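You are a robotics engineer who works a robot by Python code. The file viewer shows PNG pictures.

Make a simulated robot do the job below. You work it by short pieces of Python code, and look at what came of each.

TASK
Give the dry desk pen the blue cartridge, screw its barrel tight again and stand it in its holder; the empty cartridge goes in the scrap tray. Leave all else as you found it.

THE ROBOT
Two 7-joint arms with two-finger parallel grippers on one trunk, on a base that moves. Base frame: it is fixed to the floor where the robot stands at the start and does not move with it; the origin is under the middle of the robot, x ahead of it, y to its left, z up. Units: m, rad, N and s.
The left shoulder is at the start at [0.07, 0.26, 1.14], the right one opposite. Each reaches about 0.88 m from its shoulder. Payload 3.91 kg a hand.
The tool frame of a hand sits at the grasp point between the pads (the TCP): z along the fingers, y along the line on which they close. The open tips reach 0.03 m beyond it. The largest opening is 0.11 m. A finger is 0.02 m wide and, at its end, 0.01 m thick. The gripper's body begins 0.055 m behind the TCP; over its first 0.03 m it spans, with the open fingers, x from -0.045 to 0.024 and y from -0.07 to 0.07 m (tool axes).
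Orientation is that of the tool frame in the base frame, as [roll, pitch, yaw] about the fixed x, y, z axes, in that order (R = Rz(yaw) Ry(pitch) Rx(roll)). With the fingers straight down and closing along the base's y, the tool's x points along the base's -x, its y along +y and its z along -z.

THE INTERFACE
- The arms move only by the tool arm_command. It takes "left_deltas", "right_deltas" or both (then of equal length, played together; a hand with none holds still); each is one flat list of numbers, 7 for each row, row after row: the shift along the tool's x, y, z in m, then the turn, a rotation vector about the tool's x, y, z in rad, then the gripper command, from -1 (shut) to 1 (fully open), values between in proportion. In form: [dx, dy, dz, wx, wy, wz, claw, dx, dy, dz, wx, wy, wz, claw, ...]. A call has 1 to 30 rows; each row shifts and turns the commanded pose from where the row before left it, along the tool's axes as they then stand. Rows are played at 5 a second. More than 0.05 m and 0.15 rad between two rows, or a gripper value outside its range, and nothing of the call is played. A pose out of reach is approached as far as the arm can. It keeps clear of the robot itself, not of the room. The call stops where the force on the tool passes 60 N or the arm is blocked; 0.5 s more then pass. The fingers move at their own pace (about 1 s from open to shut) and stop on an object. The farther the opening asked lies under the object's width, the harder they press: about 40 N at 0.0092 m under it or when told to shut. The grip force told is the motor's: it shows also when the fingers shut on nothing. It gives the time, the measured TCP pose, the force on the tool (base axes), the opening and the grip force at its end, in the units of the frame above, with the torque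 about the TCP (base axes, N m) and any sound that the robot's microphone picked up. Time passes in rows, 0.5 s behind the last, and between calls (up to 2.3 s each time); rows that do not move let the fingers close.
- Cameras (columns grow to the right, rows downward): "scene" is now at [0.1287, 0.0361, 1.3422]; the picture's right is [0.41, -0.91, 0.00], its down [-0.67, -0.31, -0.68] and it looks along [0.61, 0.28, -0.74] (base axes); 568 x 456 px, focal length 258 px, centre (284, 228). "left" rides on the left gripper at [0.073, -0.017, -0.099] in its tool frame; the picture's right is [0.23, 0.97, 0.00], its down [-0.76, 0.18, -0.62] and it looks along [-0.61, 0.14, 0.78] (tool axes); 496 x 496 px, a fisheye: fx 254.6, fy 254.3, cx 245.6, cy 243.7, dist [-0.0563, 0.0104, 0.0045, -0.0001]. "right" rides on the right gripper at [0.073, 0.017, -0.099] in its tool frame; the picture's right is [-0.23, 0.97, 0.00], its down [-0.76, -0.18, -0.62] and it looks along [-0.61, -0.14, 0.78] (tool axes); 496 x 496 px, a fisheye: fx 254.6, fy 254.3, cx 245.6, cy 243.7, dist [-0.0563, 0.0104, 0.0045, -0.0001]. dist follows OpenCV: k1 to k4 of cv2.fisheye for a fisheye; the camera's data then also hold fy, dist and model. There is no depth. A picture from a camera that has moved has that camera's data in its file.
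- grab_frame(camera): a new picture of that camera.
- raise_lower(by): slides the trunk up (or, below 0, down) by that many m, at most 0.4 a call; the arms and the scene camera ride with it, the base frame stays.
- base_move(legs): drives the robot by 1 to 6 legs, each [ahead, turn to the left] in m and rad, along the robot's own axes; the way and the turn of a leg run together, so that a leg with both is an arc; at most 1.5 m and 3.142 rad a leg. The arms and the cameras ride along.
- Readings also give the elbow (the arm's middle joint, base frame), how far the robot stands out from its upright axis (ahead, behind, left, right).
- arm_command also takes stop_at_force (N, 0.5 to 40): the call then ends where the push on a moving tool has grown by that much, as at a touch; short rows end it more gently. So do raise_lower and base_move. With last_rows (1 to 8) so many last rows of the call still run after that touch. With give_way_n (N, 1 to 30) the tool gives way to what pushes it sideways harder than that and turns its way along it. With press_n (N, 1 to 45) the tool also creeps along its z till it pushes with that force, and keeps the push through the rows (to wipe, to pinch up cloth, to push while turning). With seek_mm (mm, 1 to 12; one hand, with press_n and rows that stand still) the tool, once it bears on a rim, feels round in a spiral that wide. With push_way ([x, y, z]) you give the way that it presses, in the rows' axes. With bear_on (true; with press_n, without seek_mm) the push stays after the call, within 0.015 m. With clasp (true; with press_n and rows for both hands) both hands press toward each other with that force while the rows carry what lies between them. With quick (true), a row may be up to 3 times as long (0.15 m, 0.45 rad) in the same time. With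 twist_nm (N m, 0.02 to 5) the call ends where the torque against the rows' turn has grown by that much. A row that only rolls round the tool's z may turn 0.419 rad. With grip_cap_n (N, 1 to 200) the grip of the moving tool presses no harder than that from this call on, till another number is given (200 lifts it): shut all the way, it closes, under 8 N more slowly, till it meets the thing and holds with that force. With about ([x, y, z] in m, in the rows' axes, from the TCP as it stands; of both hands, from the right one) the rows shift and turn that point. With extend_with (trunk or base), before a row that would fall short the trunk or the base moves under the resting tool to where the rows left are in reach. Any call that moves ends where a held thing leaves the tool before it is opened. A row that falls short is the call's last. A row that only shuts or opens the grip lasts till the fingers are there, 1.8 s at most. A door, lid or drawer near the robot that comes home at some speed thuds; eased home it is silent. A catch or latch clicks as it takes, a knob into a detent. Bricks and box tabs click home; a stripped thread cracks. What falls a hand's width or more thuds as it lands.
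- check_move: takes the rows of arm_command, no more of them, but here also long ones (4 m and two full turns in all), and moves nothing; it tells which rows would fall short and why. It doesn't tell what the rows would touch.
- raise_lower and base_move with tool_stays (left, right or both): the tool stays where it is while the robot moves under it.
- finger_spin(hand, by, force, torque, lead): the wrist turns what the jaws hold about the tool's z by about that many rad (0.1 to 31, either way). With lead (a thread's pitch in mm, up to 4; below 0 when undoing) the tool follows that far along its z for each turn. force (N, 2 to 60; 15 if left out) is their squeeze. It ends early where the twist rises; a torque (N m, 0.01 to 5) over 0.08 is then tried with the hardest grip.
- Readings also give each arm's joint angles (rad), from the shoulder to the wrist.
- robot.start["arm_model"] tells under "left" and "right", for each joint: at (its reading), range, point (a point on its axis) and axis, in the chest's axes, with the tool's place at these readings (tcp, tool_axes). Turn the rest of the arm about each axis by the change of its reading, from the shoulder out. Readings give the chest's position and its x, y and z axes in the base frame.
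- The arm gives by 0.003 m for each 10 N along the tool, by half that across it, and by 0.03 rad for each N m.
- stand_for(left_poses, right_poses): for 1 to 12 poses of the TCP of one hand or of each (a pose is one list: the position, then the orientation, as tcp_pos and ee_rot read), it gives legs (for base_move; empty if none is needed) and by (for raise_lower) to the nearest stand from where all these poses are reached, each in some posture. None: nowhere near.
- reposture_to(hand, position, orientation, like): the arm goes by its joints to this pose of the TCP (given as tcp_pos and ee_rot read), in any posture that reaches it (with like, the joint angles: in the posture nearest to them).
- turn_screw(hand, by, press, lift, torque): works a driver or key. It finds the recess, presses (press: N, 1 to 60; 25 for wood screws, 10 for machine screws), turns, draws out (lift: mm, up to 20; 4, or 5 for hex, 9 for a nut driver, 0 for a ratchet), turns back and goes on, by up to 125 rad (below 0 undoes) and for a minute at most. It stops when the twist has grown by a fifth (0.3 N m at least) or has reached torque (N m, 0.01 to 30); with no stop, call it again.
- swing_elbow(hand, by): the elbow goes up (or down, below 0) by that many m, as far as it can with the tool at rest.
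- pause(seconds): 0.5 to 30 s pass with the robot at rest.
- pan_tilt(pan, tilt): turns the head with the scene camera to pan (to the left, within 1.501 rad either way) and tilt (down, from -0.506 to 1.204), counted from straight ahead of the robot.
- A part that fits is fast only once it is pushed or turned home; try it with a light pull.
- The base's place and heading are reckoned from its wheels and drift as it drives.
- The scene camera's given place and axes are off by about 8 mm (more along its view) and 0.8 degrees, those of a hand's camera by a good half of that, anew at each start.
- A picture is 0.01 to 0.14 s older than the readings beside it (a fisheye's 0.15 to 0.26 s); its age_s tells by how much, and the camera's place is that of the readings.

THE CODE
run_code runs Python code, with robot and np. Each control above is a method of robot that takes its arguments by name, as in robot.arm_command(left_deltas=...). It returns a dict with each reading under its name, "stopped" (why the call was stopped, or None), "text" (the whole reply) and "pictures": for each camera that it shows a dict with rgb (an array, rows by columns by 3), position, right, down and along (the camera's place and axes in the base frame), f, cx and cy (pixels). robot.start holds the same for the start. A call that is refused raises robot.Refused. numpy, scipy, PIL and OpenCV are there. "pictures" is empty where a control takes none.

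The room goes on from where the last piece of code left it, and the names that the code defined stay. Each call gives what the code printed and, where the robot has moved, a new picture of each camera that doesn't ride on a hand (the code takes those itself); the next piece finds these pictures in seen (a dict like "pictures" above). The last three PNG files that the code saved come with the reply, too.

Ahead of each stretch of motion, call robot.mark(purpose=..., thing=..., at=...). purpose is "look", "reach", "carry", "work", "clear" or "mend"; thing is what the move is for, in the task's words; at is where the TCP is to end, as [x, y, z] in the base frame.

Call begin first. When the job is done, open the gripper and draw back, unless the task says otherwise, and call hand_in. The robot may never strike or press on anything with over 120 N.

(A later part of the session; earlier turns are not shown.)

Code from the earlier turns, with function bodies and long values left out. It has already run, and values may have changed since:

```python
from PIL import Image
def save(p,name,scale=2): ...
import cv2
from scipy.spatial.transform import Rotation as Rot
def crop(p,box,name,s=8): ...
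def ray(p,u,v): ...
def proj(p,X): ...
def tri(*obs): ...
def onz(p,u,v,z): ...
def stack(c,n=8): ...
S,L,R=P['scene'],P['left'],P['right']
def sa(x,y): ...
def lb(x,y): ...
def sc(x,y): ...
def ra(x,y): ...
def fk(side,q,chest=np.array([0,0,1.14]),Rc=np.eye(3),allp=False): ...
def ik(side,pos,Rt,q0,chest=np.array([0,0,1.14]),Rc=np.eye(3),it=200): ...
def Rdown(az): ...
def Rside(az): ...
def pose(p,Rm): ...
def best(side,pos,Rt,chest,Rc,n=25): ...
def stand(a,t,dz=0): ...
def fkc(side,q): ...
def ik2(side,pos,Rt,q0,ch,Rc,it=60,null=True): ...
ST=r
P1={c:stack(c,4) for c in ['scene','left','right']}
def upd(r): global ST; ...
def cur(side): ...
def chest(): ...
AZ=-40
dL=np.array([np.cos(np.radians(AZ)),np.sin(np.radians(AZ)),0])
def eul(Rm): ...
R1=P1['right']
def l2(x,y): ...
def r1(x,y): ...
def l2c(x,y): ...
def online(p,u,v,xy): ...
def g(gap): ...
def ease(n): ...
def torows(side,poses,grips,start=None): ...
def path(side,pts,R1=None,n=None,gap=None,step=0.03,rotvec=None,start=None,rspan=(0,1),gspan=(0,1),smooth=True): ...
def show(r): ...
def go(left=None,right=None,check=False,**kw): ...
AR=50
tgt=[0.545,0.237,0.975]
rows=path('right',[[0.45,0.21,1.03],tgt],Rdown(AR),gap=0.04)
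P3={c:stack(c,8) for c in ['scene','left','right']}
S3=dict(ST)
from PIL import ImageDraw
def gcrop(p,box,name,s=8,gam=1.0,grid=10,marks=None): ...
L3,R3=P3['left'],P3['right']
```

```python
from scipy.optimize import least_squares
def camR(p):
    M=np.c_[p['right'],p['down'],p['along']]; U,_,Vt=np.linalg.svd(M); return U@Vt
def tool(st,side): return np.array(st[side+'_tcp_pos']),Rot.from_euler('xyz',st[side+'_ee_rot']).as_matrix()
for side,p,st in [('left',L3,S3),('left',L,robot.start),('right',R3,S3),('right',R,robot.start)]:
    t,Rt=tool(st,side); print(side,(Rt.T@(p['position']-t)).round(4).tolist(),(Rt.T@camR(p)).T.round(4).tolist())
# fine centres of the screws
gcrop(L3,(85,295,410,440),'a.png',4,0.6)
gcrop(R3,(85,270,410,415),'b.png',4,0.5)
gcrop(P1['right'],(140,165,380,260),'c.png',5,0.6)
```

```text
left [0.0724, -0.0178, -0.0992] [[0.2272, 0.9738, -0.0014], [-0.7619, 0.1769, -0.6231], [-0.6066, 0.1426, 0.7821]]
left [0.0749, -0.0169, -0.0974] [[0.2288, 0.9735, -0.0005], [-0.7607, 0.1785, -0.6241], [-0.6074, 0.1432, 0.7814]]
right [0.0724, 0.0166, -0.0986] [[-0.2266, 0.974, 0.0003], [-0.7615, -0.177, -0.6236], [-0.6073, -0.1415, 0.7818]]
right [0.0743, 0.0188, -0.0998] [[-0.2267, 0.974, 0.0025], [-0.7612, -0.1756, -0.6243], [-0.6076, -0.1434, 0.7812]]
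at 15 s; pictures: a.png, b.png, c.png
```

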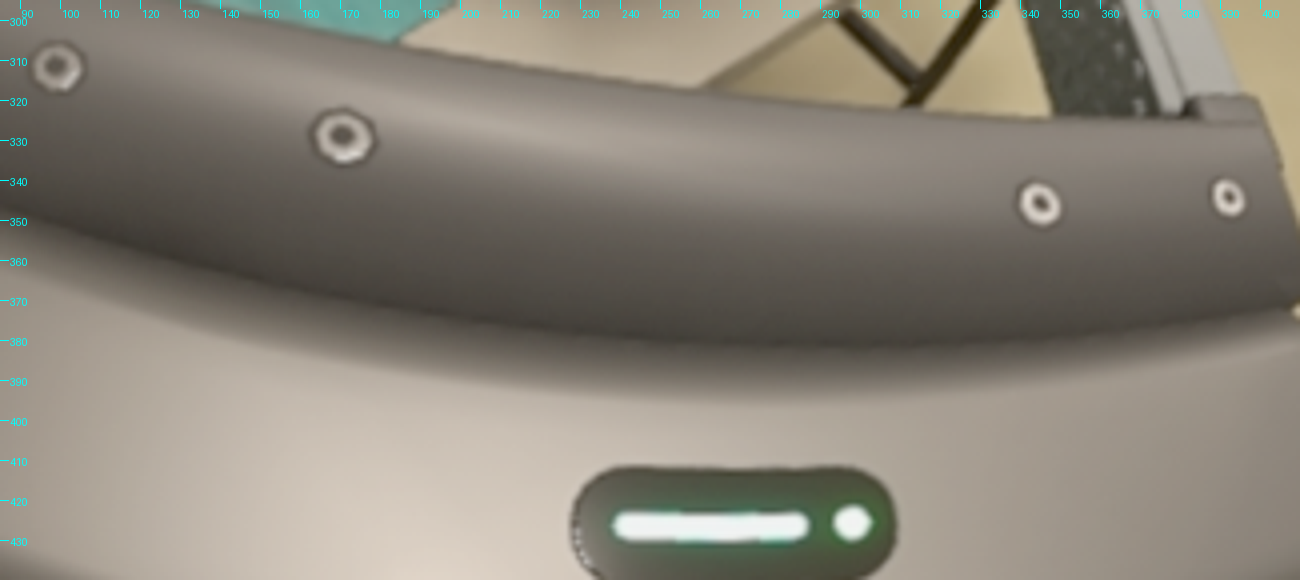

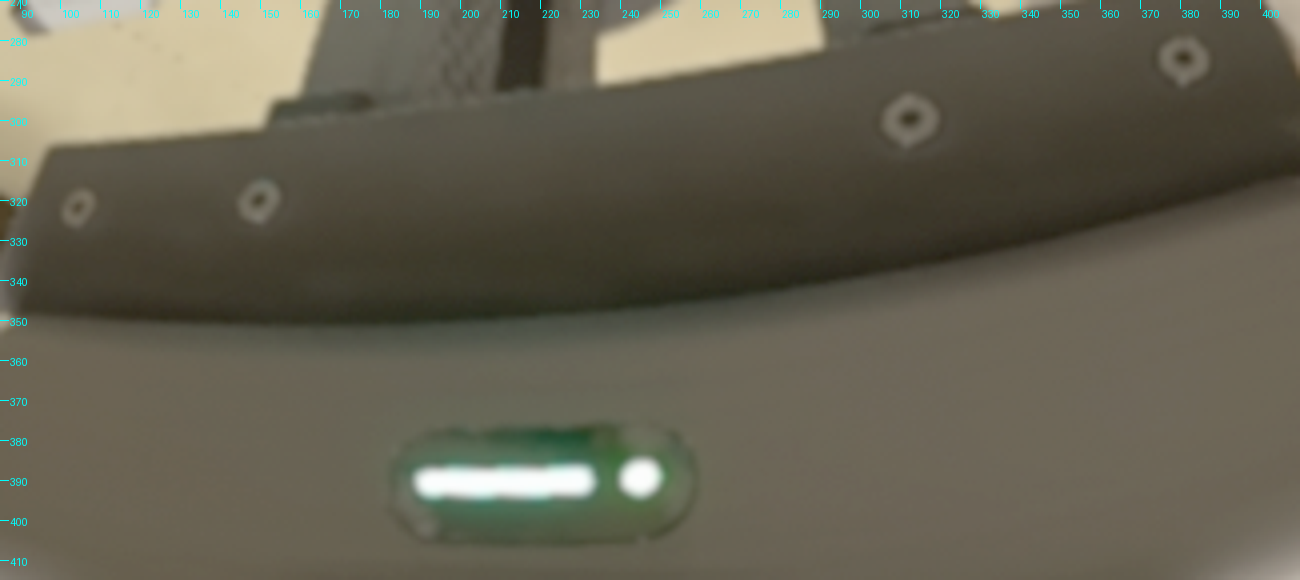

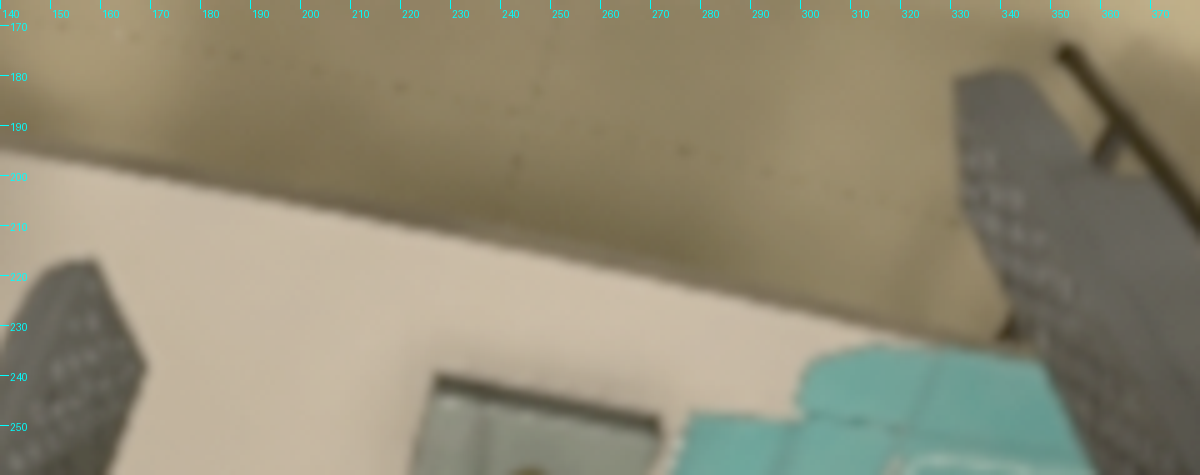

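```python
def orth(M):
    U,_,Vt=np.linalg.svd(M); return U@Vt
MN={'left':(np.array([0.073,-0.017,-0.099]),orth(np.array([[0.2277,0.9737,0],[-0.7614,0.178,-0.6233],[-0.607,0.142,0.782]]).T)),
    'right':(np.array([0.073,0.017,-0.099]),orth(np.array([[-0.2277,0.9737,0],[-0.7614,-0.178,-0.6233],[-0.607,-0.142,0.782]]).T))}
def toolofcam(p,side):
    Rt=camR(p)@MN[side][1].T; return p['position']-Rt@MN[side][0],Rt
def pc(p,c):
    if p.get('model')=='fisheye':
        r=np.hypot(c[0],c[1]); th=np.arctan2(r,c[2]); k=p['dist']
        td=th*(1+k[0]*th**2+k[1]*th**4+k[2]*th**6+k[3]*th**8)
        return np.array([p['cx']+p['f']*td*c[0]/r,p['cy']+p['fy']*td*c[1]/r])
    return np.array([p['cx']+p['f']*c[0]/c[2],p['cy']+p['f']*c[1]/c[2]])
VIEWS={'L0':('left',L,True),'R0':('right',R,True),'R1':('right',R1,False),'L3':('left',L3,False),'R3':('right',R3,False)}
OBS=[] # view, point, u, v, sigma
def add(pt,sig=0.7,**kw):
    for v,uv in kw.items(): OBS.append((v,pt,uv[0],uv[1],sig))
add('hNL',L3=(207.1,279.3),R3=(198.9,137.9),L0=(115,175.9),R1=(271.8,252.6))
add('hFL',L3=(176.4,241.1),R3=(231.9,92.9),L0=(116.9,212.1),R1=(262.5,277))
add('hNR',L3=(267.1,254),R3=(258.9,176.6),L0=(71.5,172.5),R1=(226.4,243))
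add('hFR',R3=(293.6,135.7),R1=(220.1,269.5))
add('cF',L3=(152,241),R3=(233,64.5)); add('cN',L3=(199.4,295.8),R3=(191.9,132.9),L0=(125,170),R1=(278,247))
add('bt',0.5,L3=(217.4,173.6),R3=(356.2,106.5),L0=(66.4,250.6)); add('rt',0.5,L3=(196.6,158.6),R3=(390.2,69.8))
add('br',0.5,L3=(213.3,196.7),R3=(342.2,101.2),L0=(76,237.5)); add('rr',0.5,L3=(193.4,180.1),R3=(373,68.5))
add('kNL',L3=(205.7,212.9),R3=(305.3,100)); add('kFL',L3=(169,177.1),R3=(367,35)); add('kNR',L3=(241.4,203.1),R3=(345.3,135.7))
add('ptop',L3=(248.4,138.1),R3=(246.2,182),L0=(48.3,244.3))
add('srim',0.5,L3=(228.1,223.9),R3=(246.6,143.3),L0=(83,203.5),R1=(245.7,274.5)); add('sbase',L3=(222.9,247.4),R3=(246.2,136.3),L0=(92.7,192.2),R1=(245.7,261.4))
add('bluetop',1.0,L3=(382.6,185.9),R1=(39,224.5)); add('bluebase',1.0,L3=(375.2,203),R1=(50.5,211.5))
add('redtop',1.0,L3=(369.8,188.3),R1=(71.5,233)); add('redbase',1.0,L3=(361.1,208.1),R1=(82.5,219.5))
# hand features: (cam side, function of params, uv)
HP0=dict(xt=0.01,zt=0.03,dy=0.0,sx=0.022,sz=-0.062,y1=0.024,y2=0.048,lx=0.026,ly=0.005,lz=-0.09,th=0.009)
HS=dict(xt=0.001,zt=0.002,dy=0.001,sx=0.01,sz=0.02,y1=0.02,y2=0.02,lx=0.01,ly=0.02,lz=0.02,th=0.002)
tip=lambda sx,sy,gap:(lambda h:np.array([sx*h['xt'],sy*(gap/2+h['dy']),h['zt']]))
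tipo=lambda sx,sy,gap:(lambda h:np.array([sx*h['xt'],sy*(gap/2+h['th']),h['zt']]))
scr=lambda k,sy:(lambda h:np.array([h['sx'],sy*h[k],h['sz']]))
led=lambda h:np.array([h['lx'],h['ly'],h['lz']])
HOBS=[('left',tip(1,-1,.11),(155.6,188.6),.6),('left',tip(1,1,.11),(336.4,225),.6),('left',tip(-1,-1,.11),(154.8,217),1.2),('left',tip(-1,1,.11),(324,247),.8),
('right',tip(1,1,.0403),(275,190.4),.6),('right',tip(1,-1,.0403),(208.6,204.3),.8),('right',tip(1,1,.11),(330.6,180.4),.6),('right',tip(1,-1,.11),(159.2,216.6),.6),('right',tip(-1,-1,.11),(169.6,238),.8),
('left',scr('y2',-1),(99.3,311.5),.3),('left',scr('y1',-1),(170.8,329.1),.3),('left',scr('y1',1),(345,345.8),.3),('left',scr('y2',1),(392.2,344.3),.3),('left',led,(298,425.6),.3),
('right',scr('y2',-1),(104.5,321.8),.3),('right',scr('y1',-1),(149.7,320.2),.3),('right',scr('y1',1),(312.5,299.8),.3),('right',scr('y2',1),(381,284.7),.3),('right',led,(245,389.2),.3)]
XOBS=[('L3','R3',tipo(1,-1,.0403),(249.1,106.2),1),('L3','R3',tipo(-1,-1,.0403),(271.5,111.2),1),
('R3','L3',tip(1,1,.11),(139,259.7),1),('R3','L3',tip(-1,1,.11),(143.1,248.6),1),('R3','L3',tip(1,-1,.11),(87.6,164.6),1),('R3','L3',tip(-1,-1,.11),(96.6,157.1),1)]
def bundle(verbose=True):
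    global CAL,PTS,HP,VT
    names=sorted({o[1] for o in OBS}); vn=list(VIEWS); hk=list(HP0)
    X0=[tri(*[(VIEWS[o[0]][1],o[2],o[3]) for o in OBS if o[1]==n])[0] for n in names]
    T0={v:toolofcam(VIEWS[v][1],VIEWS[v][0]) for v in vn}
    def unpack(x):
        cal={s:(MN[s][0]+x[6*i:6*i+3],MN[s][1]@cv2.Rodrigues(x[6*i+3:6*i+6].copy())[0]) for i,s in enumerate(('left','right'))}
        dr=x[12:15]; h=dict(zip(hk,x[15:15+len(hk)])); k=15+len(hk); T={}
        for i,v in enumerate(vn):
            e=x[k+6*i:k+6*i+6]; t,Rt=T0[v]; t=t+e[:3]; Rt=cv2.Rodrigues(e[3:].copy())[0]@Rt
            if VIEWS[v][2]:
                Rz=cv2.Rodrigues(np.array([0,0,dr[2]]))[0]; t=Rz@t+[dr[0],dr[1],0]; Rt=Rz@Rt
            T[v]=(t,Rt)
        k2=k+6*len(vn); return cal,dr,h,T,dict(zip(names,x[k2:].reshape(-1,3))),x[k:k2].reshape(-1,6)
    def res(x,det=False):
        cal,dr,h,T,pts,ve=unpack(x); r=[]
        def pv(v,X):
            s,p,_=VIEWS[v]; t,Rt=T[v]; return pc(p,cal[s][1].T@(Rt.T@(X-t)-cal[s][0]))
        for v,n,u,w,sg in OBS: r+=list((pv(v,pts[n])-[u,w])/sg)
        for s,f,uv,sg in HOBS: r+=list((pc(L,cal[s][1].T@(f(h)-cal[s][0]))-uv)/sg)
        for v,o,f,uv,sg in XOBS: r+=list((pv(v,T[o][0]+T[o][1]@f(h))-uv)/sg)
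        if det: return np.array(r).reshape(-1,2)
        r+=list(x[0:3]/0.004)+list(x[3:6]/0.008)+list(x[6:9]/0.004)+list(x[9:12]/0.008)+list(dr/[0.01,0.01,0.03])
        r+=[(h[k]-HP0[k])/HS[k] for k in hk]+list((ve/[.0005,.0005,.0005,.0015,.0015,.0015]).ravel())
        return np.array(r)
    x0=np.r_[np.zeros(15),[HP0[k] for k in hk],np.zeros(6*len(vn)),np.ravel(X0)]
    s=least_squares(res,x0,x_scale=0.001,loss='soft_l1',f_scale=2)
    CAL,dr,HP,VT,PTS,ve=unpack(s.x); sd=np.sqrt(np.diag(np.linalg.inv(s.jac.T@s.jac)))
    print('cost',s.cost,'cal mm/mrad',(s.x[:12]*1000).round(1),'sd',(sd[:12]*1000).round(1),'drift',dr)
    if verbose:
        print({k:round(float(v),4) for k,v in HP.items()})
        for n in names: print(n,PTS[n].round(4).tolist())
        rr=res(s.x,True); lab=[o[:2] for o in OBS]+[(o[0],o[2]) for o in HOBS]+[(o[0],o[3]) for o in XOBS]
        for l,e in zip(lab,rr):
            if np.abs(e).max()>1.8: print('res',l,e)
bundle()
```

```text
cost 16.673975961787598 cal mm/mrad [ 7.6 -1.4  2.8 -3.4 -5.1  0.3  6.5  2.2 -6.3 -2.6  0.2  1.6] sd [0.6 0.4 1.4 2.5 2.1 1.4 0.5 0.4 1.4 2.2 1.8 1.2] drift [ 0.001 -0.002 -0.   ]
{'xt': 0.0094, 'zt': 0.0302, 'dy': 0.0007, 'sx': 0.0238, 'sz': -0.0636, 'y1': 0.0248, 'y2': 0.0453, 'lx': 0.0252, 'ly': 0.0063, 'lz': -0.0873, 'th': 0.0096}
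bluebase [0.5211, -0.2381, 0.7642]
bluetop [0.5225, -0.2376, 0.8161]
br [0.6677, 0.1727, 0.7562]
bt [0.6682, 0.172, 0.8004]
cF [0.6157, 0.3087, 0.7414]
cN [0.5056, 0.2978, 0.7399]
hFL [0.584, 0.2865, 0.7576]
hFR [0.5861, 0.1896, 0.7579]
hNL [0.5107, 0.2856, 0.757]
hNR [0.5118, 0.1882, 0.7571]
kFL [0.7711, 0.2106, 0.7521]
kNL [0.6341, 0.2085, 0.7515]
kNR [0.6349, 0.1347, 0.7543]
ptop [0.5481, 0.2382, 0.9057]
redbase [0.5222, -0.1374, 0.7649]
redtop [0.5225, -0.1374, 0.8169]
rr [0.7381, 0.1733, 0.7548]
rt [0.7385, 0.1731, 0.8001]
sbase [0.5475, 0.2372, 0.7586]
srim [0.5483, 0.2374, 0.7962]
at 15 s; pictures: none, as the robot has not moved
```

```python
def fix(p,side,T=None):
    t,Rt=T if T is not None else toolofcam(p,side); q=dict(p); Rc_=Rt@CAL[side][1]
    q['position']=t+Rt@CAL[side][0]; q['right'],q['down'],q['along']=Rc_.T; q['tool']=(t,Rt); return q
def projN(p,X):
    X=X-p['position']; c=np.stack([X@p['right'],X@p['down'],X@p['along']],-1)
    if p.get('model')!='fisheye': return p['cx']+p['f']*c[...,0]/c[...,2],p['cy']+p['f']*c[...,1]/c[...,2]
    r=np.hypot(c[...,0],c[...,1])+1e-12; th=np.arctan2(r,c[...,2]); k=p['dist']
    td=th*(1+k[0]*th**2+k[1]*th**4+k[2]*th**6+k[3]*th**8)
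    return p['cx']+p['f']*td*c[...,0]/r,p['cy']+p['fy']*td*c[...,1]/r
def rect(p,xy,z0,z1,hw=0.02,ppm=8,gam=0.7,draw=True):
    """view resampled on the upright plane through xy facing the camera; returns image and lateral unit vector"""
    c=np.array([xy[0],xy[1],0.]); n=c-p['position']; n[2]=0; n/=np.linalg.norm(n); e=np.array([n[1],-n[0],0])
    a=np.arange(-hw*1000*ppm,hw*1000*ppm)/(1000*ppm)+0.5/(1000*ppm); z=z1-(np.arange(int(round((z1-z0)*1000*ppm)))+0.5)/(1000*ppm)
    X=c+a[None,:,None]*e+z[:,None,None]*np.array([0,0,1.]); u,v=projN(p,X)
    im=cv2.remap(p['rgb'],(u-0.5).astype(np.float32),(v-0.5).astype(np.float32),cv2.INTER_CUBIC)
    if not draw: return im,e,a,z
    im=Image.fromarray(((im/255.)**gam*255).astype(np.uint8)); d=ImageDraw.Draw(im)
    for zz in range(int(np.ceil(z0*200))*5,int(z1*1000)+1,5):
        y=(z1*1000-zz)*ppm; d.line([(0,y),(10,y)],fill=(0,255,255)); d.text((12,y-5),str(zz),fill=(0,255,255)); d.line([(im.width/2-1,y),(im.width/2+1,y)],fill=(0,255,0))
        d.ellipse([im.width/2-1.5,y-1.5,im.width/2+1.5,y+1.5],fill=(0,255,0))
    for k in range(-int(hw*200)*5,int(hw*1000)+1,5):
        x=im.width/2+k*ppm; d.line([(x,0),(x,10)],fill=(0,255,255)); d.text((x-5,11),str(k),fill=(0,255,255))
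    return im,e
def side_by(ims,name):
    W=sum(i.width+6 for i in ims);H=max(i.height for i in ims);o=Image.new('RGB',(W,H));x=0
    for i in ims:o.paste(i,(x,0));x+=i.width+6
    o.save(name)
def prof(p,xy,zs,hw=0.012,ch=None):
    im,e,a,z=rect(p,xy,min(zs)-0.002,max(zs)+0.002,hw,8,draw=False); im=im.astype(float); out=[]
    for zz in zs:
        row=im[np.abs(z-zz)<0.001].mean(0); gr=np.linalg.norm(np.gradient(row,axis=0),axis=1); m=len(a)//2
        i=np.argmax(gr[:m-8]); j=m+8+np.argmax(gr[m+8:]); out.append((zz,(a[i]+a[j])/2*1000,(a[j]-a[i])*1000))
    return np.array(out),e
FL3,FR3=fix(L3,'left',VT['L3']),fix(R3,'right',VT['R3'])
H=np.array([0.5481,0.2375])
i1,e1=rect(FL3,H,0.75,0.96,0.025,5); i2,e2=rect(FR3,H,0.75,0.96,0.025,5); side_by([i1,i2],'a.png'); print(e1,e2)
print(prof(FL3,H,np.arange(0.80,0.905,0.005))[0])
print(VT['R3'],VT['L3'])
```

```text
[-0.691 -0.723  0.   ] [-0.613  0.79   0.   ]
[[ 0.8   -0.063 17.25 ]
 [ 0.805  0.188  9.75 ]
 [ 0.81  -0.75  14.375]
 [ 0.815 -2.875 16.875]
 [ 0.82   1.562 15.5  ]
 [ 0.825  1.687 15.   ]
 [ 0.83  -0.063 11.75 ]
 [ 0.835  0.125 11.875]
 [ 0.84  -0.312 12.75 ]
 [ 0.845 -0.312 12.5  ]
 [ 0.85  -0.25  12.625]
 [ 0.855 -0.125 12.625]
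 [ 0.86  -0.125 12.125]
 [ 0.865 -0.125 12.125]
 [ 0.87  -0.187 12.25 ]
 [ 0.875 -0.188 12.   ]
 [ 0.88  -0.188 11.75 ]
 [ 0.885  0.187 10.75 ]
 [ 0.89   0.187 10.75 ]
 [ 0.895 -0.312  9.5  ]
 [ 0.9   -0.063  8.5  ]]
(array([0.546, 0.238, 0.974]), array([[ 0.642,  0.767,  0.001],
       [ 0.767, -0.642, -0.   ],
       [ 0.   ,  0.001, -1.   ]])) (array([0.426, 0.338, 0.889]), array([[-0.002, -0.64 ,  0.768],
       [ 0.001, -0.768, -0.64 ],
       [ 1.   ,  0.   ,  0.002]]))
at 15 s; pictures: a.png
```

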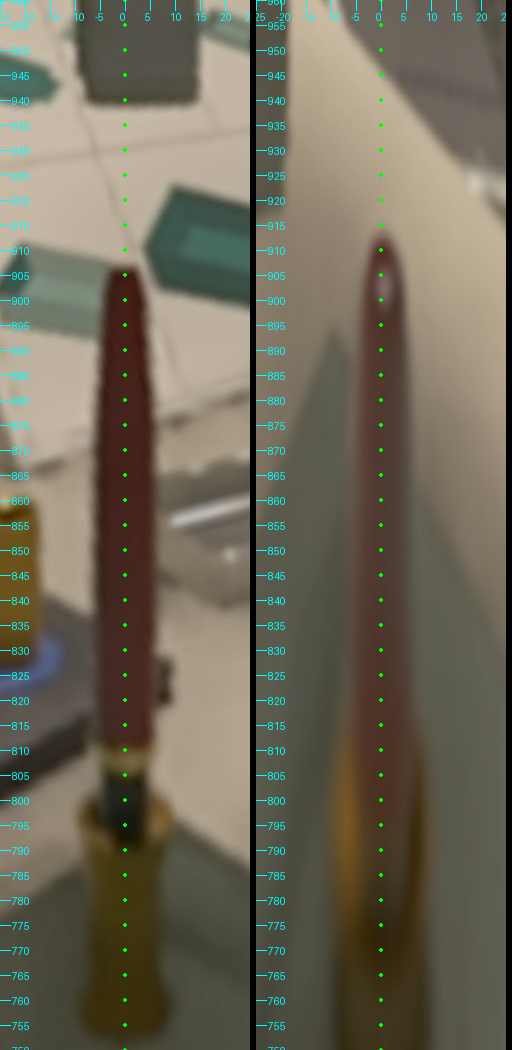

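```python
def snap(n=6):
    out={}
    for s in ('left','right'):
        p=stack(s,n); t1,R1_=toolofcam(p,s); t2,R2_=cur(s)
        out[s]=fix(p,s,((t1+t2)/2,orth(R1_+R2_)))
    return out['left'],out['right']
tg=[0.5481,0.2376,0.876]
robot.mark(purpose='reach',thing='desk pen',at=tg)
rows=path('right',[[0.5481,0.2376,0.935],tg],Rdown(AR),gap=0.028,step=0.018,start=VT['R3'])
r=go(right=rows)
A,B=snap(); print(B['tool'][0].round(4).tolist(),toolofcam(B,'right')[0].round(4).tolist())
i1,e1=rect(A,H,0.78,0.92,0.025,7); side_by([i1],'a.png')
gcrop(B,(190,130,320,300),'b.png',6,0.6,marks=[proj(B,B['tool'][0]+[0,0,-z]) for z in (-0.03,-0.015,0,0.015,0.03,0.045,0.06)])
```

```text
left [0.4252, 0.3379, 0.89] z [0.7696, -0.6385, 0.0008] x [-0.0006, 0.0006, 1.0] F [-1.3, -0.4, -0.4] T [0.02, -0.01, 0.0] gap 0.1098 grip 0.1 q [0.635, 0.759, -1.007, 1.845, -0.192, 0.232, -2.239]
right [0.5463, 0.2367, 0.877] z [-0.0051, -0.0036, -1.0] x [0.6418, 0.7669, -0.006] F [-0.5, -0.1, 0.0] T [0.01, 0.0, -0.01] gap 0.0281 grip 0.0 q [1.808, -0.026, -2.094, 1.223, -1.147, 0.401, -0.677]
t 17.8 stopped None ["right joints allow a turn about the tool's z of: [3.84, -2.618]"]
[0.5464, 0.2373, 0.8775] [0.5521, 0.2407, 0.884]
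at 18 s; pictures: scene, a.png, b.png
```

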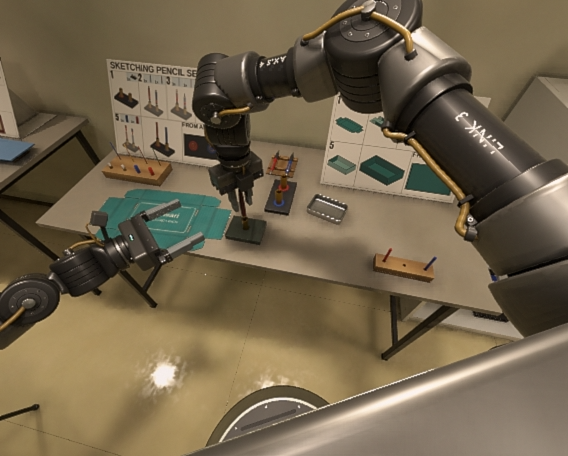

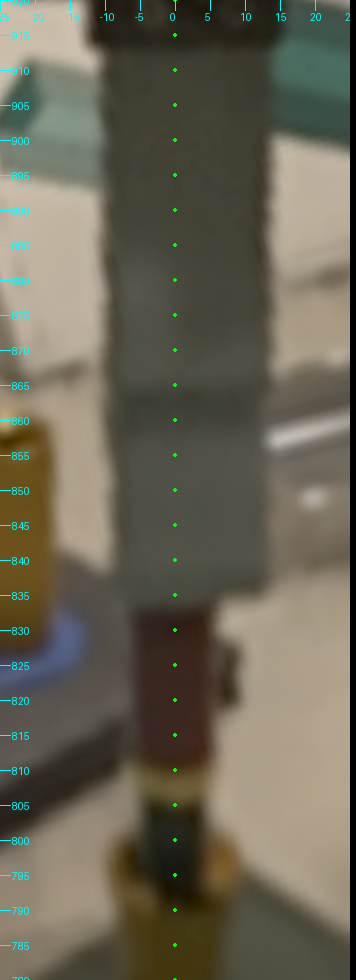

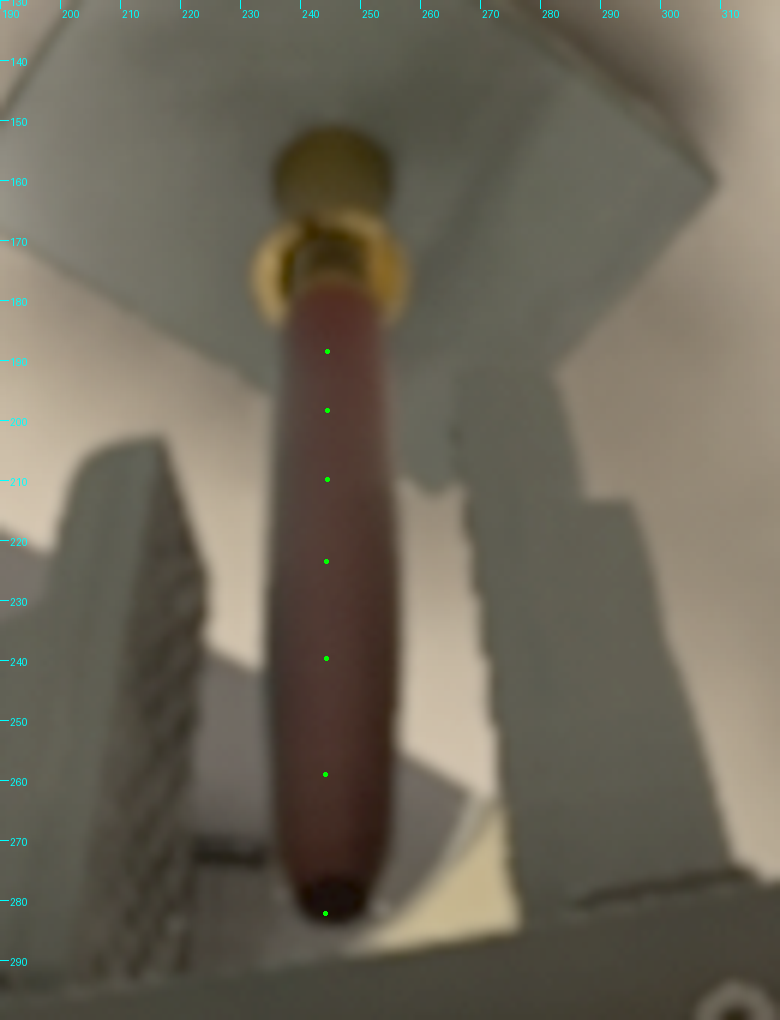

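```python
t,Rt=B['tool']
X=onz(B,245.6,279.6,0.9057); print('top',X.tolist(),(Rt.T@(X-t)*1000).round(1))
X=onz(B,245.1,175.8,0.7962); print('rim',X.tolist(),(Rt.T@(X-t)*1000).round(1))
# finger centre as the left camera sees it
fc=t+Rt@np.array([0,-0.0235,0])
print(prof(A,fc[:2],np.arange(0.85,0.91,0.01),0.016))
print(prof(A,H,np.arange(0.815,0.831,0.005),0.010))
```

```text
top [0.5465, 0.2367, 0.9057] [ -0.5   0.5 -28.2]
rim [0.5472, 0.2376, 0.7962] [ 1.1  0.5 81.3]
(array([[ 0.85 , -0.938, 20.5  ],
       [ 0.86 ,  0.875, 24.875],
       [ 0.87 , -1.75 , 21.375],
       [ 0.88 , -1.125, 22.875],
       [ 0.89 , -1.375, 22.375],
       [ 0.9  , -1.437, 23.   ],
       [ 0.91 , -1.313, 22.25 ]]), array([-0.699, -0.715,  0.   ]))
(array([[ 0.815,  0.125, 10.625],
       [ 0.82 ,  1.312, 15.5  ],
       [ 0.825,  1.437, 15.25 ],
       [ 0.83 , -0.188, 11.75 ]]), array([-0.69 , -0.724,  0.   ]))
at 18 s; pictures: none, as the robot has not moved
```

```python
robot.mark(purpose='reach',thing='desk pen',at=[0.5473,0.2375,0.877])
r=go(right=[[0,0,0,0,0,0,-1]],grip_cap_n=20)
A,B=snap(3)
i1,e1=rect(A,H,0.78,0.86,0.02,7); side_by([i1],'a.png')
gcrop(B,(190,130,320,300),'b.png',5,0.6)
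W=np.array([0.49,0.13])
rr=path('right',[[0.5468,0.2372,0.905],[0.5462,0.2365,0.930],[0.530,0.208,0.940],[W[0],W[1],0.937]],Rdown(AR),n=18)
Lpre=np.r_[W,0.857]-0.062*dL
rl=path('left',[Lpre],Rside(AZ),n=18,gap=0.036)
go(left=rl,right=rr,check=True)
print(np.cumsum(rr[:,:3],0))
```

```text
left [0.4252, 0.3379, 0.89] z [0.7683, -0.6401, 0.0018] x [-0.0013, 0.0013, 1.0] F [0.0, -0.3, 0.1] T [0.02, -0.01, 0.03] gap 0.1098 grip 0.1 q [0.635, 0.759, -1.007, 1.845, -0.192, 0.232, -2.239]
right [0.5473, 0.2372, 0.8761] z [-0.0051, -0.0036, -1.0] x [0.6418, 0.7669, -0.006] F [0.4, -0.1, 0.8] T [0.04, 0.03, 0.03] gap 0.0128 grip 17.4 q [1.806, -0.026, -2.096, 1.222, -1.145, 0.403, -0.679]
t 19.2 stopped None ["right joints allow a turn about the tool's z of: [3.84, -2.618]"]
every row is in reach
[[-0.    -0.    -0.006]
 [-0.    -0.    -0.012]
 [-0.    -0.    -0.021]
 [-0.001 -0.    -0.03 ]
 [-0.001 -0.    -0.042]
 [-0.001 -0.    -0.052]
 [-0.006  0.    -0.058]
 [-0.019  0.003 -0.062]
 [-0.034  0.005 -0.064]
 [-0.046  0.008 -0.064]
 [-0.057  0.01  -0.064]
 [-0.069  0.013 -0.063]
 [-0.08   0.015 -0.063]
 [-0.09   0.018 -0.063]
 [-0.099  0.02  -0.062]
 [-0.107  0.022 -0.062]
 [-0.114  0.023 -0.061]
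 [-0.119  0.025 -0.061]]
at 19 s; pictures: scene, a.png, b.png
```

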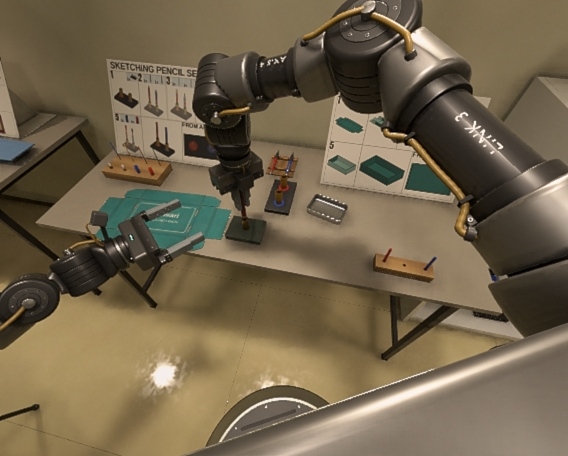

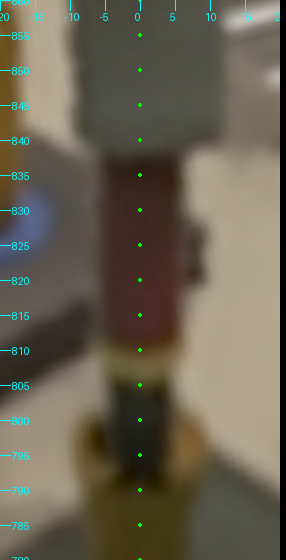

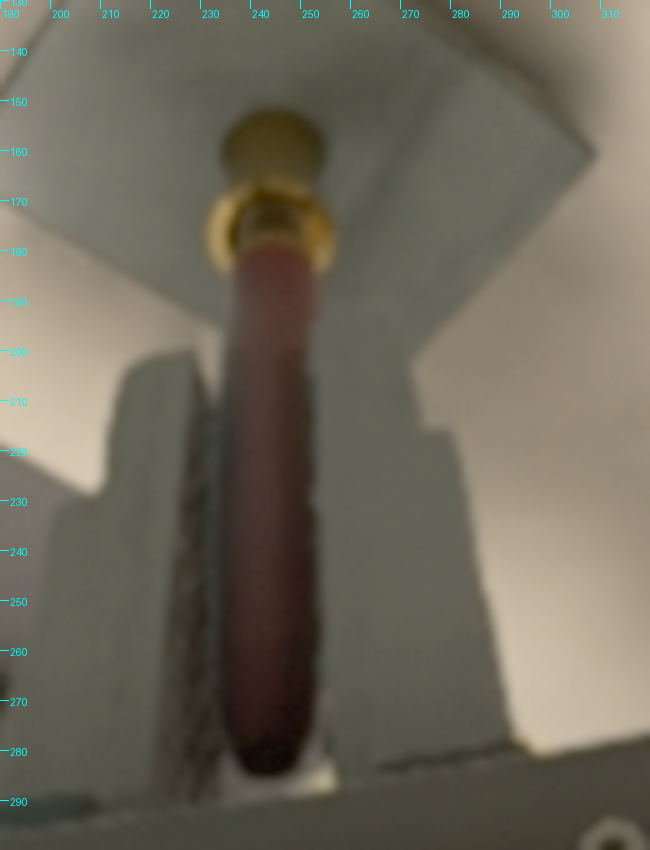

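```python
rr=path('right',[[0.5473,0.2372,0.905],[0.5473,0.2372,0.934],[0.532,0.209,0.944],[W[0],W[1],0.941]],Rdown(AR),n=18)
Lpre=np.r_[W,0.861]-0.062*dL
rl=path('left',[Lpre],Rside(AZ),n=18,gap=0.036)
robot.mark(purpose='carry',thing='desk pen',at=[W[0],W[1],0.941])
r=go(left=rl,right=rr)
A4,B4=snap(8); S4=dict(ST)
save(A4,'a.png');save(B4,'b.png')
t,Rt=B4['tool']
i1,e1=rect(A4,t[:2],0.81,0.92,0.02,8); i2,e2=rect(B4,t[:2],0.81,0.92,0.02,8); side_by([i1,i2],'c.png'); print(e1,e2)
```

```text
left [0.4418, 0.1694, 0.8626] z [0.7646, -0.6445, -0.0024] x [0.0009, -0.0026, 1.0] F [0.5, -1.1, 0.8] T [-0.03, 0.03, 0.0] gap 0.0356 grip 0.1 q [0.552, 0.445, -1.127, 1.895, -0.115, -0.096, -2.445]
right [0.4905, 0.1305, 0.9413] z [0.0012, -0.001, -1.0] x [0.6433, 0.7656, 0.0] F [0.2, -0.3, -0.3] T [0.01, -0.01, 0.01] gap 0.0128 grip 16.8 q [1.97, 0.276, -1.941, 1.866, -1.216, 0.295, -0.377]
t 23.4 stopped None ["left joints allow a turn about the tool's z of: [0.698, -5.76]", "right joints allow a turn about the tool's z of: [3.316, -2.793]"]
[-0.723 -0.69   0.   ] [-0.594  0.805  0.   ]
at 23 s; pictures: scene, a.png, b.png, c.png
```

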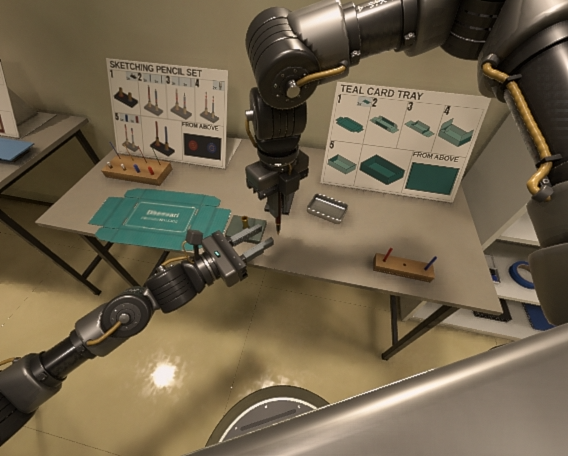

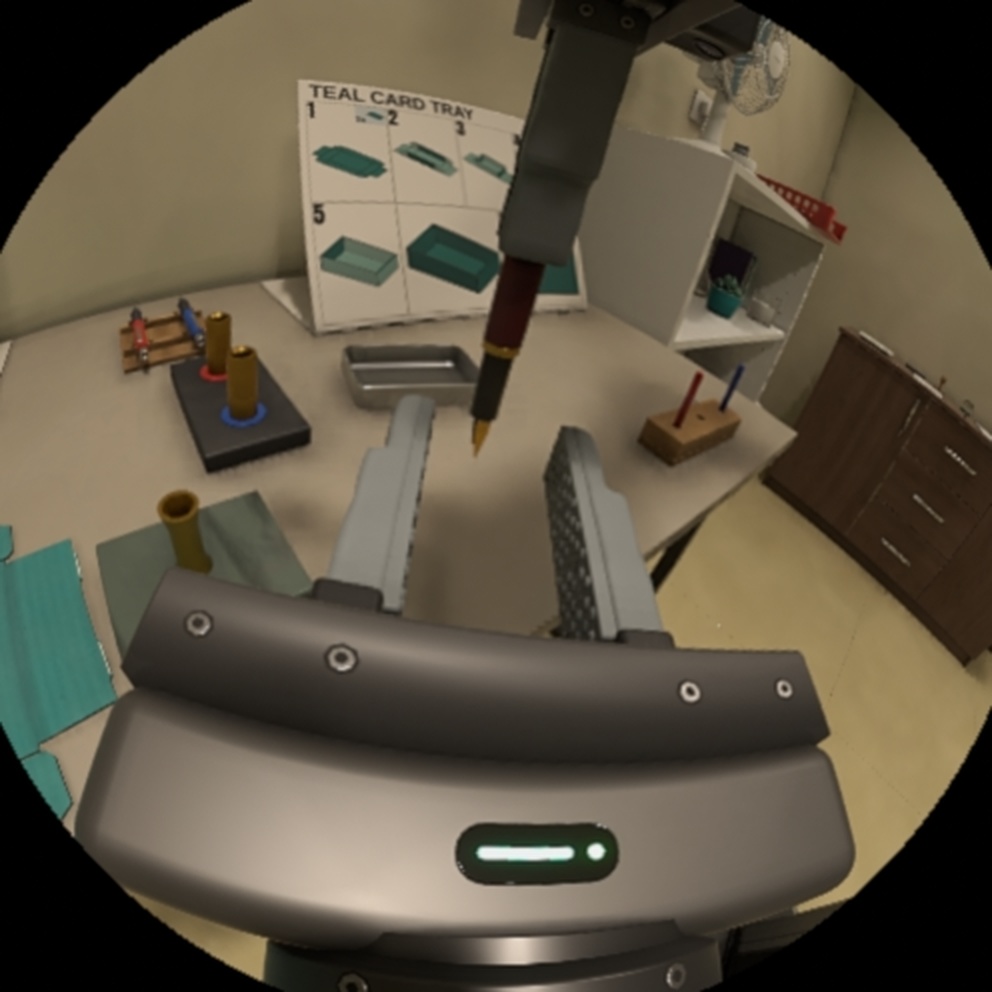

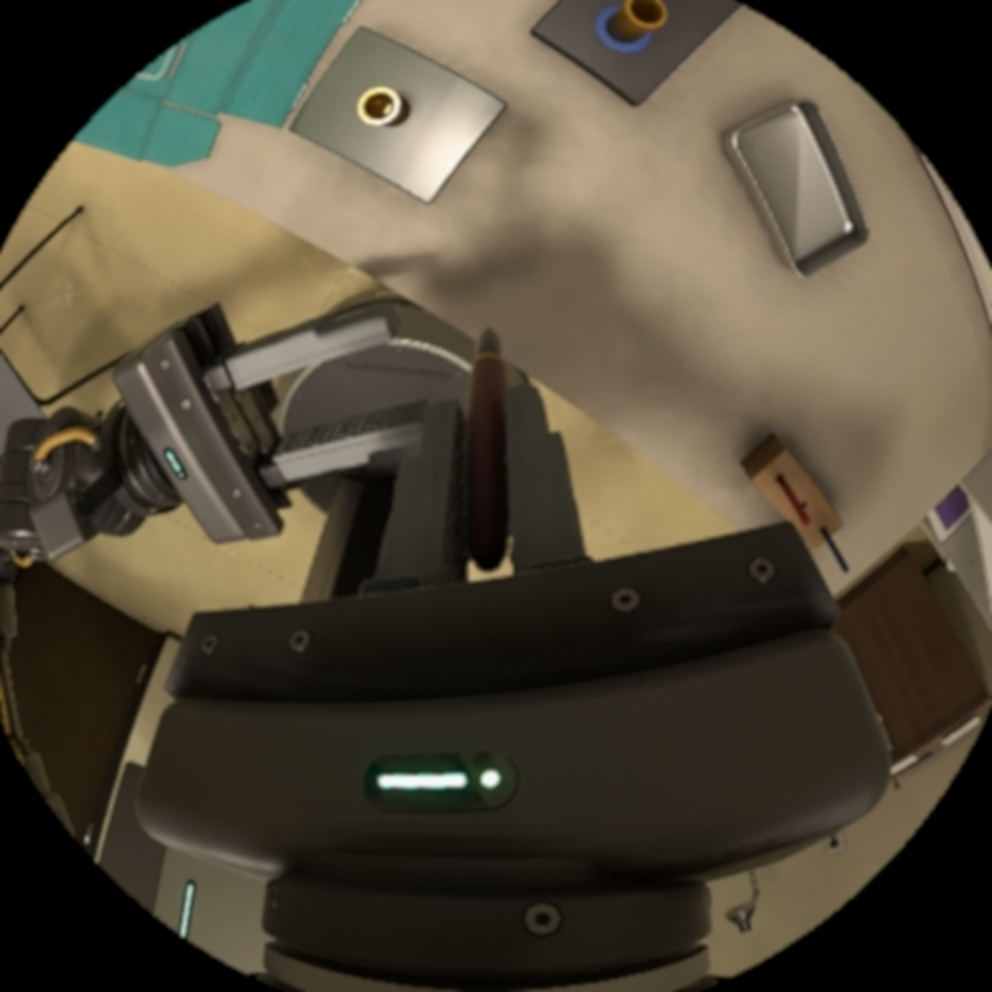

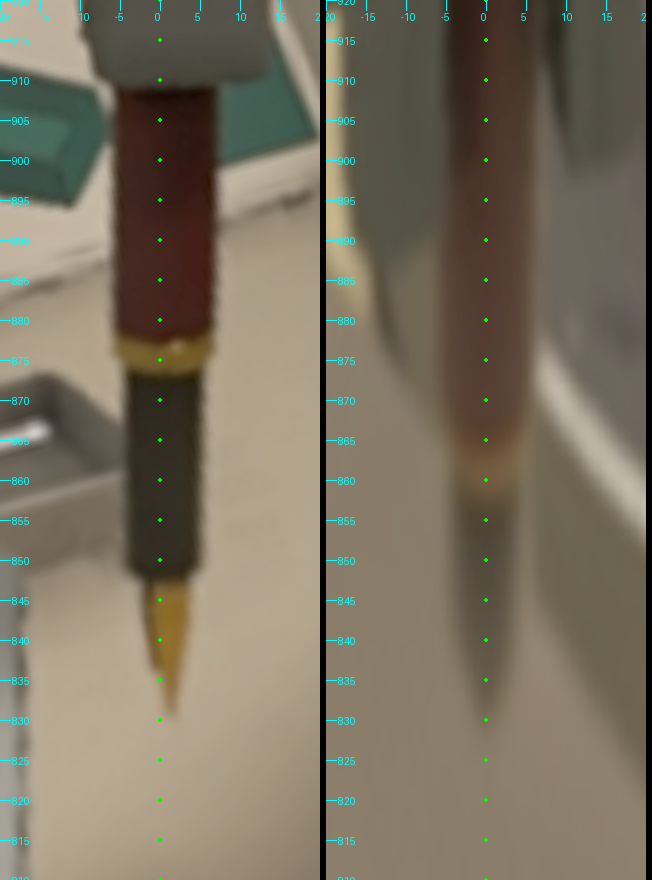

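```python
def plan(p,c,z,hw=0.02,ppm=10,gam=0.8,tick=5):
    """top view on the level plane z: picture up = +x, right = -y"""
    n=int(2*hw*1000*ppm); a=(np.arange(n)+0.5)/(1000*ppm)-hw
    X=np.stack([c[0]-a[:,None]+0*a[None,:],c[1]-a[None,:]+0*a[:,None],np.full((n,n),z)],-1); u,v=projN(p,X)
    im=cv2.remap(p['rgb'],(u-0.5).astype(np.float32),(v-0.5).astype(np.float32),cv2.INTER_CUBIC)
    im=Image.fromarray(((im/255.)**gam*255).astype(np.uint8)); d=ImageDraw.Draw(im); m=int(hw*1000/tick)
    for i in range(-m,m+1):
        for x,y in ((n/2+i*tick*ppm,n/2),(n/2,n/2+i*tick*ppm)): d.ellipse([x-1.5,y-1.5,x+1.5,y+1.5],fill=(0,255,0))
    return im
side_by([plan(A4,H,0.7962,0.016,14),plan(B4,H,0.7962,0.016,14)],'a.png')
i1,_=rect(A4,H,0.745,0.815,0.018,12); side_by([i1],'b.png')
print(prof(A4,t[:2],np.arange(0.852,0.908,0.004),0.009)[0])
print(prof(A4,H,np.arange(0.765,0.80,0.004),0.012)[0])
side_by([plan(B4,[0.68,0.03],0.757,0.08,3,tick=10),plan(A4,[0.68,0.03],0.757,0.08,3,tick=10)],'c.png')
```

```text
[[ 0.852  0.313  9.5  ]
 [ 0.856  0.75   9.625]
 [ 0.86   0.563  9.5  ]
 [ 0.864  0.687 10.   ]
 [ 0.868  0.5   10.125]
 [ 0.872  0.375  9.875]
 [ 0.876  0.688 12.5  ]
 [ 0.88   0.5   12.625]
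 [ 0.884  0.563 13.   ]
 [ 0.888  0.563 13.5  ]
 [ 0.892  0.625 12.875]
 [ 0.896  0.563 13.25 ]
 [ 0.9    0.625 13.625]
 [ 0.904  0.75  13.125]
 [ 0.908  0.812 13.25 ]]
[[ 0.765  0.813 15.   ]
 [ 0.769  0.625 14.625]
 [ 0.773  0.938 15.25 ]
 [ 0.777  0.75  15.125]
 [ 0.781  0.938 14.25 ]
 [ 0.785  1.188 15.   ]
 [ 0.789  1.062 16.5  ]
 [ 0.793  0.938 18.5  ]
 [ 0.797  0.875 19.875]]
at 23 s; pictures: a.png, b.png, c.png
```

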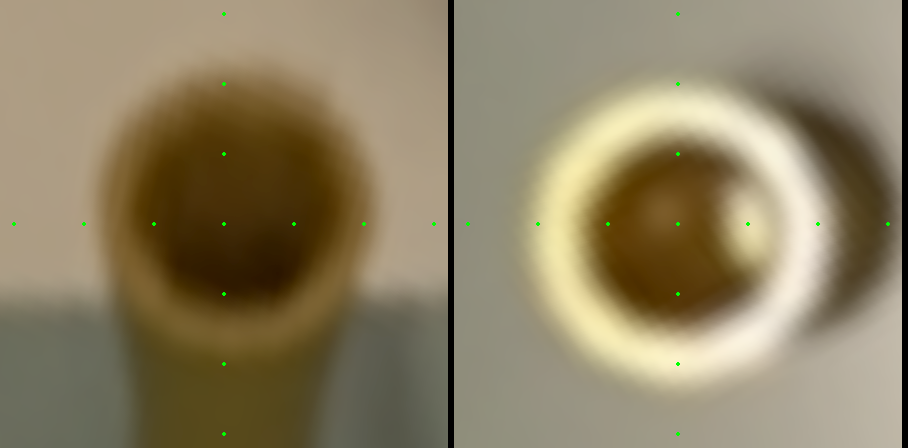

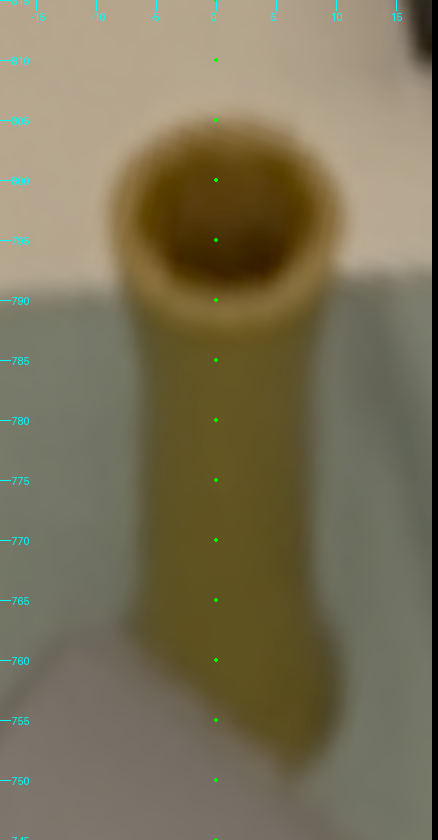

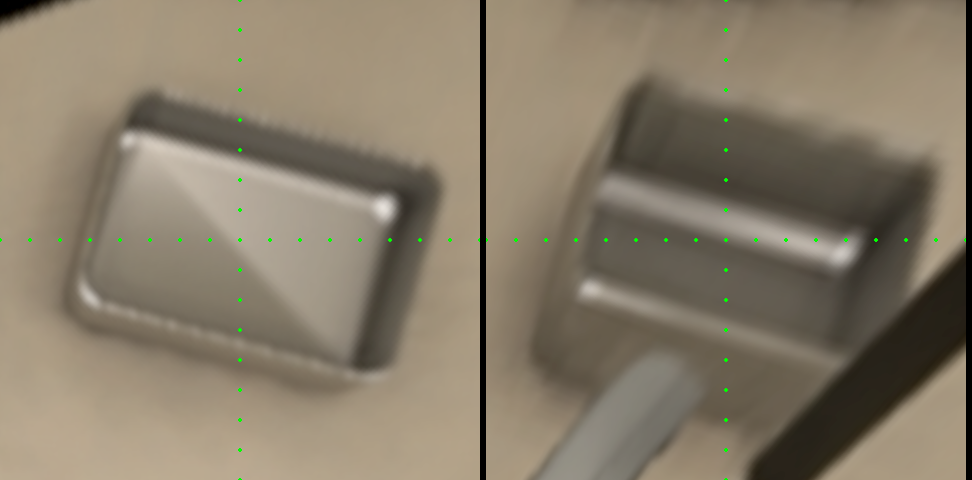

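```python
print(A4['tool'][0].tolist(),B4['tool'][0].tolist())
PW=B4['tool'][0][:2]+0.0006*np.array([-0.723,-0.69])
tg=np.r_[PW,0.8632]-0.012*dL
robot.mark(purpose='reach',thing='desk pen',at=tg.tolist())
rl=path('left',[tg],Rside(AZ),n=6,gap=0.024,start=A4['tool'])
r=go(left=rl)
A,B=snap(6); print(A['tool'][0].round(4).tolist(),B['tool'][0].round(4).tolist())
tl,Rl=A['tool']
gcrop(A,(180,110,320,310),'a.png',5,0.6,marks=[proj(A,tl+Rl@np.array([x,0,0.012])) for x in (-0.03,-0.02,-0.01,0,0.01,0.02,0.03,0.04)])
i1,e1=rect(A,PW,0.82,0.92,0.025,8); side_by([i1],'b.png'); print(prof(A,PW,np.arange(0.856,0.905,0.006),0.008))
```

```text
[0.44133673811039675, 0.17012134325635428, 0.8614547556709535] [0.4902620947800984, 0.13035548533003125, 0.9416549135405563]
left [0.4816, 0.1384, 0.8631] z [0.767, -0.6416, 0.0] x [-0.0002, -0.0001, 1.0] F [0.1, 1.1, 0.9] T [0.01, -0.02, 0.0] gap 0.0279 grip 0.0 q [0.593, 0.314, -1.143, 1.78, -0.113, -0.119, -2.461]
right [0.4906, 0.1303, 0.9412] z [0.0012, -0.001, -1.0] x [0.6433, 0.7656, 0.0] F [-0.5, 0.5, -1.1] T [-0.03, -0.05, -0.03] gap 0.0128 grip 16.9 q [1.97, 0.276, -1.941, 1.866, -1.216, 0.293, -0.377]
t 25.5 stopped None ["left joints allow a turn about the tool's z of: [0.698, -5.236]"]
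[0.4805, 0.1381, 0.8626] [0.4904, 0.1302, 0.9416]
(array([[ 0.856, -0.75 , 10.375],
       [ 0.862, -0.563, 10.25 ],
       [ 0.868, -0.563, 10.25 ],
       [ 0.874, -0.625, 12.625],
       [ 0.88 , -0.625, 13.125],
       [ 0.886, -0.5  , 13.375],
       [ 0.892, -0.563, 13.25 ],
       [ 0.898, -0.437, 13.5  ],
       [ 0.904, -0.437, 13.75 ]]), array([-0.763, -0.647,  0.   ]))
at 26 s; pictures: scene, a.png, b.png
```

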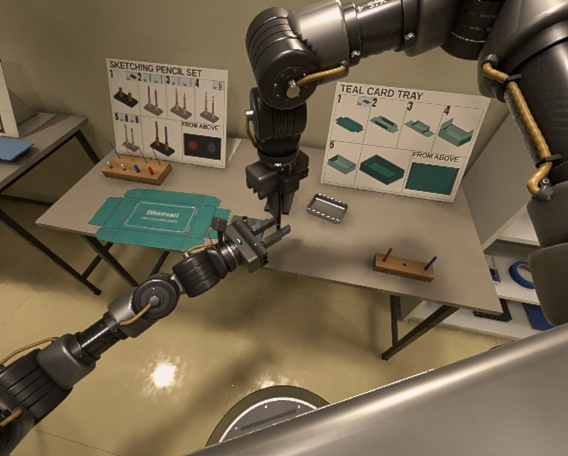

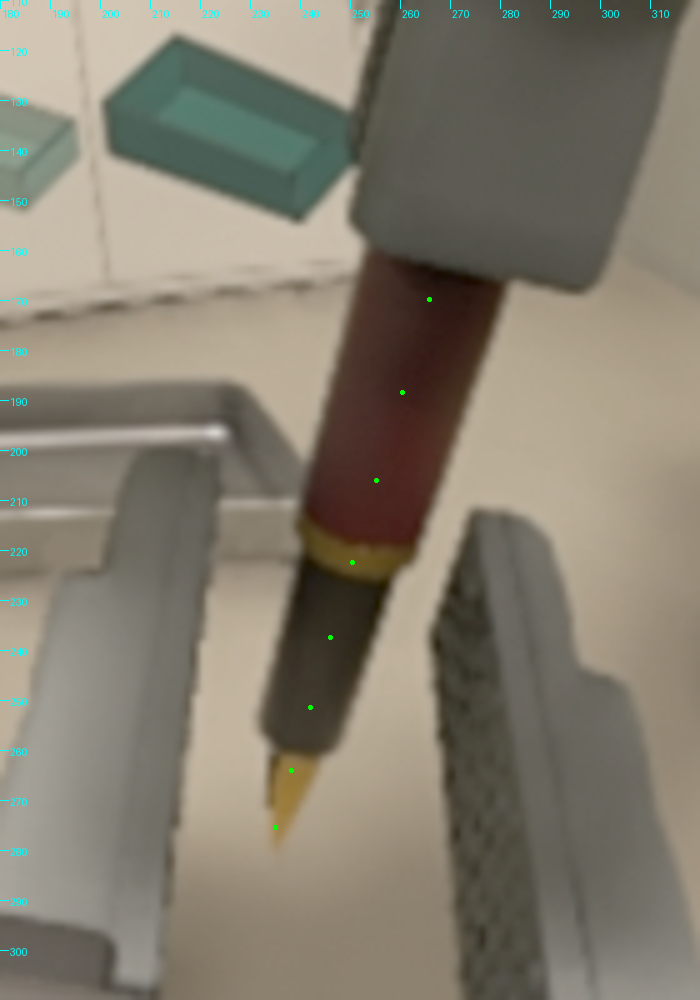

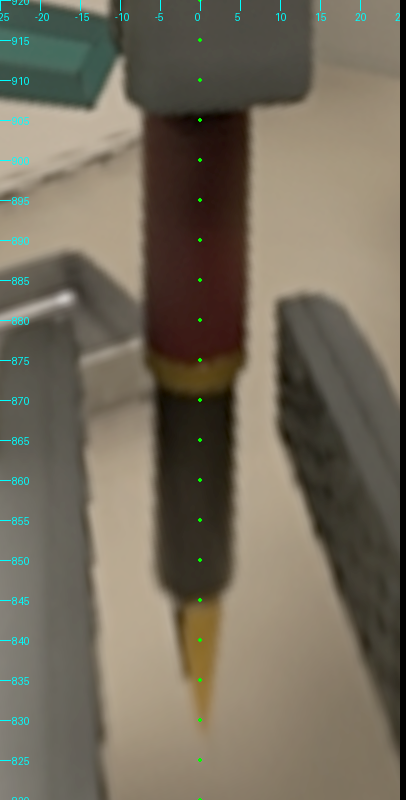

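```python
robot.mark(purpose='reach',thing='desk pen',at=tg.tolist())
r=go(left=[[0,0,0,0,0,0,-1]],grip_cap_n=40)
A5,B5=snap(6); S5=dict(ST); print(A5['tool'][0].round(4).tolist(),B5['tool'][0].round(4).tolist())
tl,Rl=A5['tool']
gcrop(A5,(180,110,320,310),'a.png',5,0.6,marks=[proj(A5,tl+Rl@np.array([x,0,0.012])) for x in (-0.03,-0.02,-0.01,0,0.01,0.02,0.03,0.04)])
gcrop(B5,(170,130,320,300),'b.png',5,0.6)
```

```text
left [0.4817, 0.1387, 0.863] z [0.7657, -0.6431, -0.0001] x [0.0012, 0.0013, 1.0] F [0.7, -0.3, 1.0] T [0.0, 0.0, 0.04] gap 0.0094 grip 40.1 q [0.593, 0.314, -1.143, 1.78, -0.113, -0.119, -2.461]
right [0.4906, 0.1303, 0.9411] z [0.0012, -0.001, -1.0] x [0.6433, 0.7656, 0.0] F [1.0, 0.3, 0.0] T [-0.02, -0.01, 0.0] gap 0.0128 grip 16.5 q [1.97, 0.276, -1.941, 1.866, -1.216, 0.293, -0.377]
t 26.1 stopped None ["left joints allow a turn about the tool's z of: [0.698, -5.236]"]
[0.4806, 0.1384, 0.8625] [0.4904, 0.1302, 0.9415]
at 26 s; pictures: scene, a.png, b.png
```

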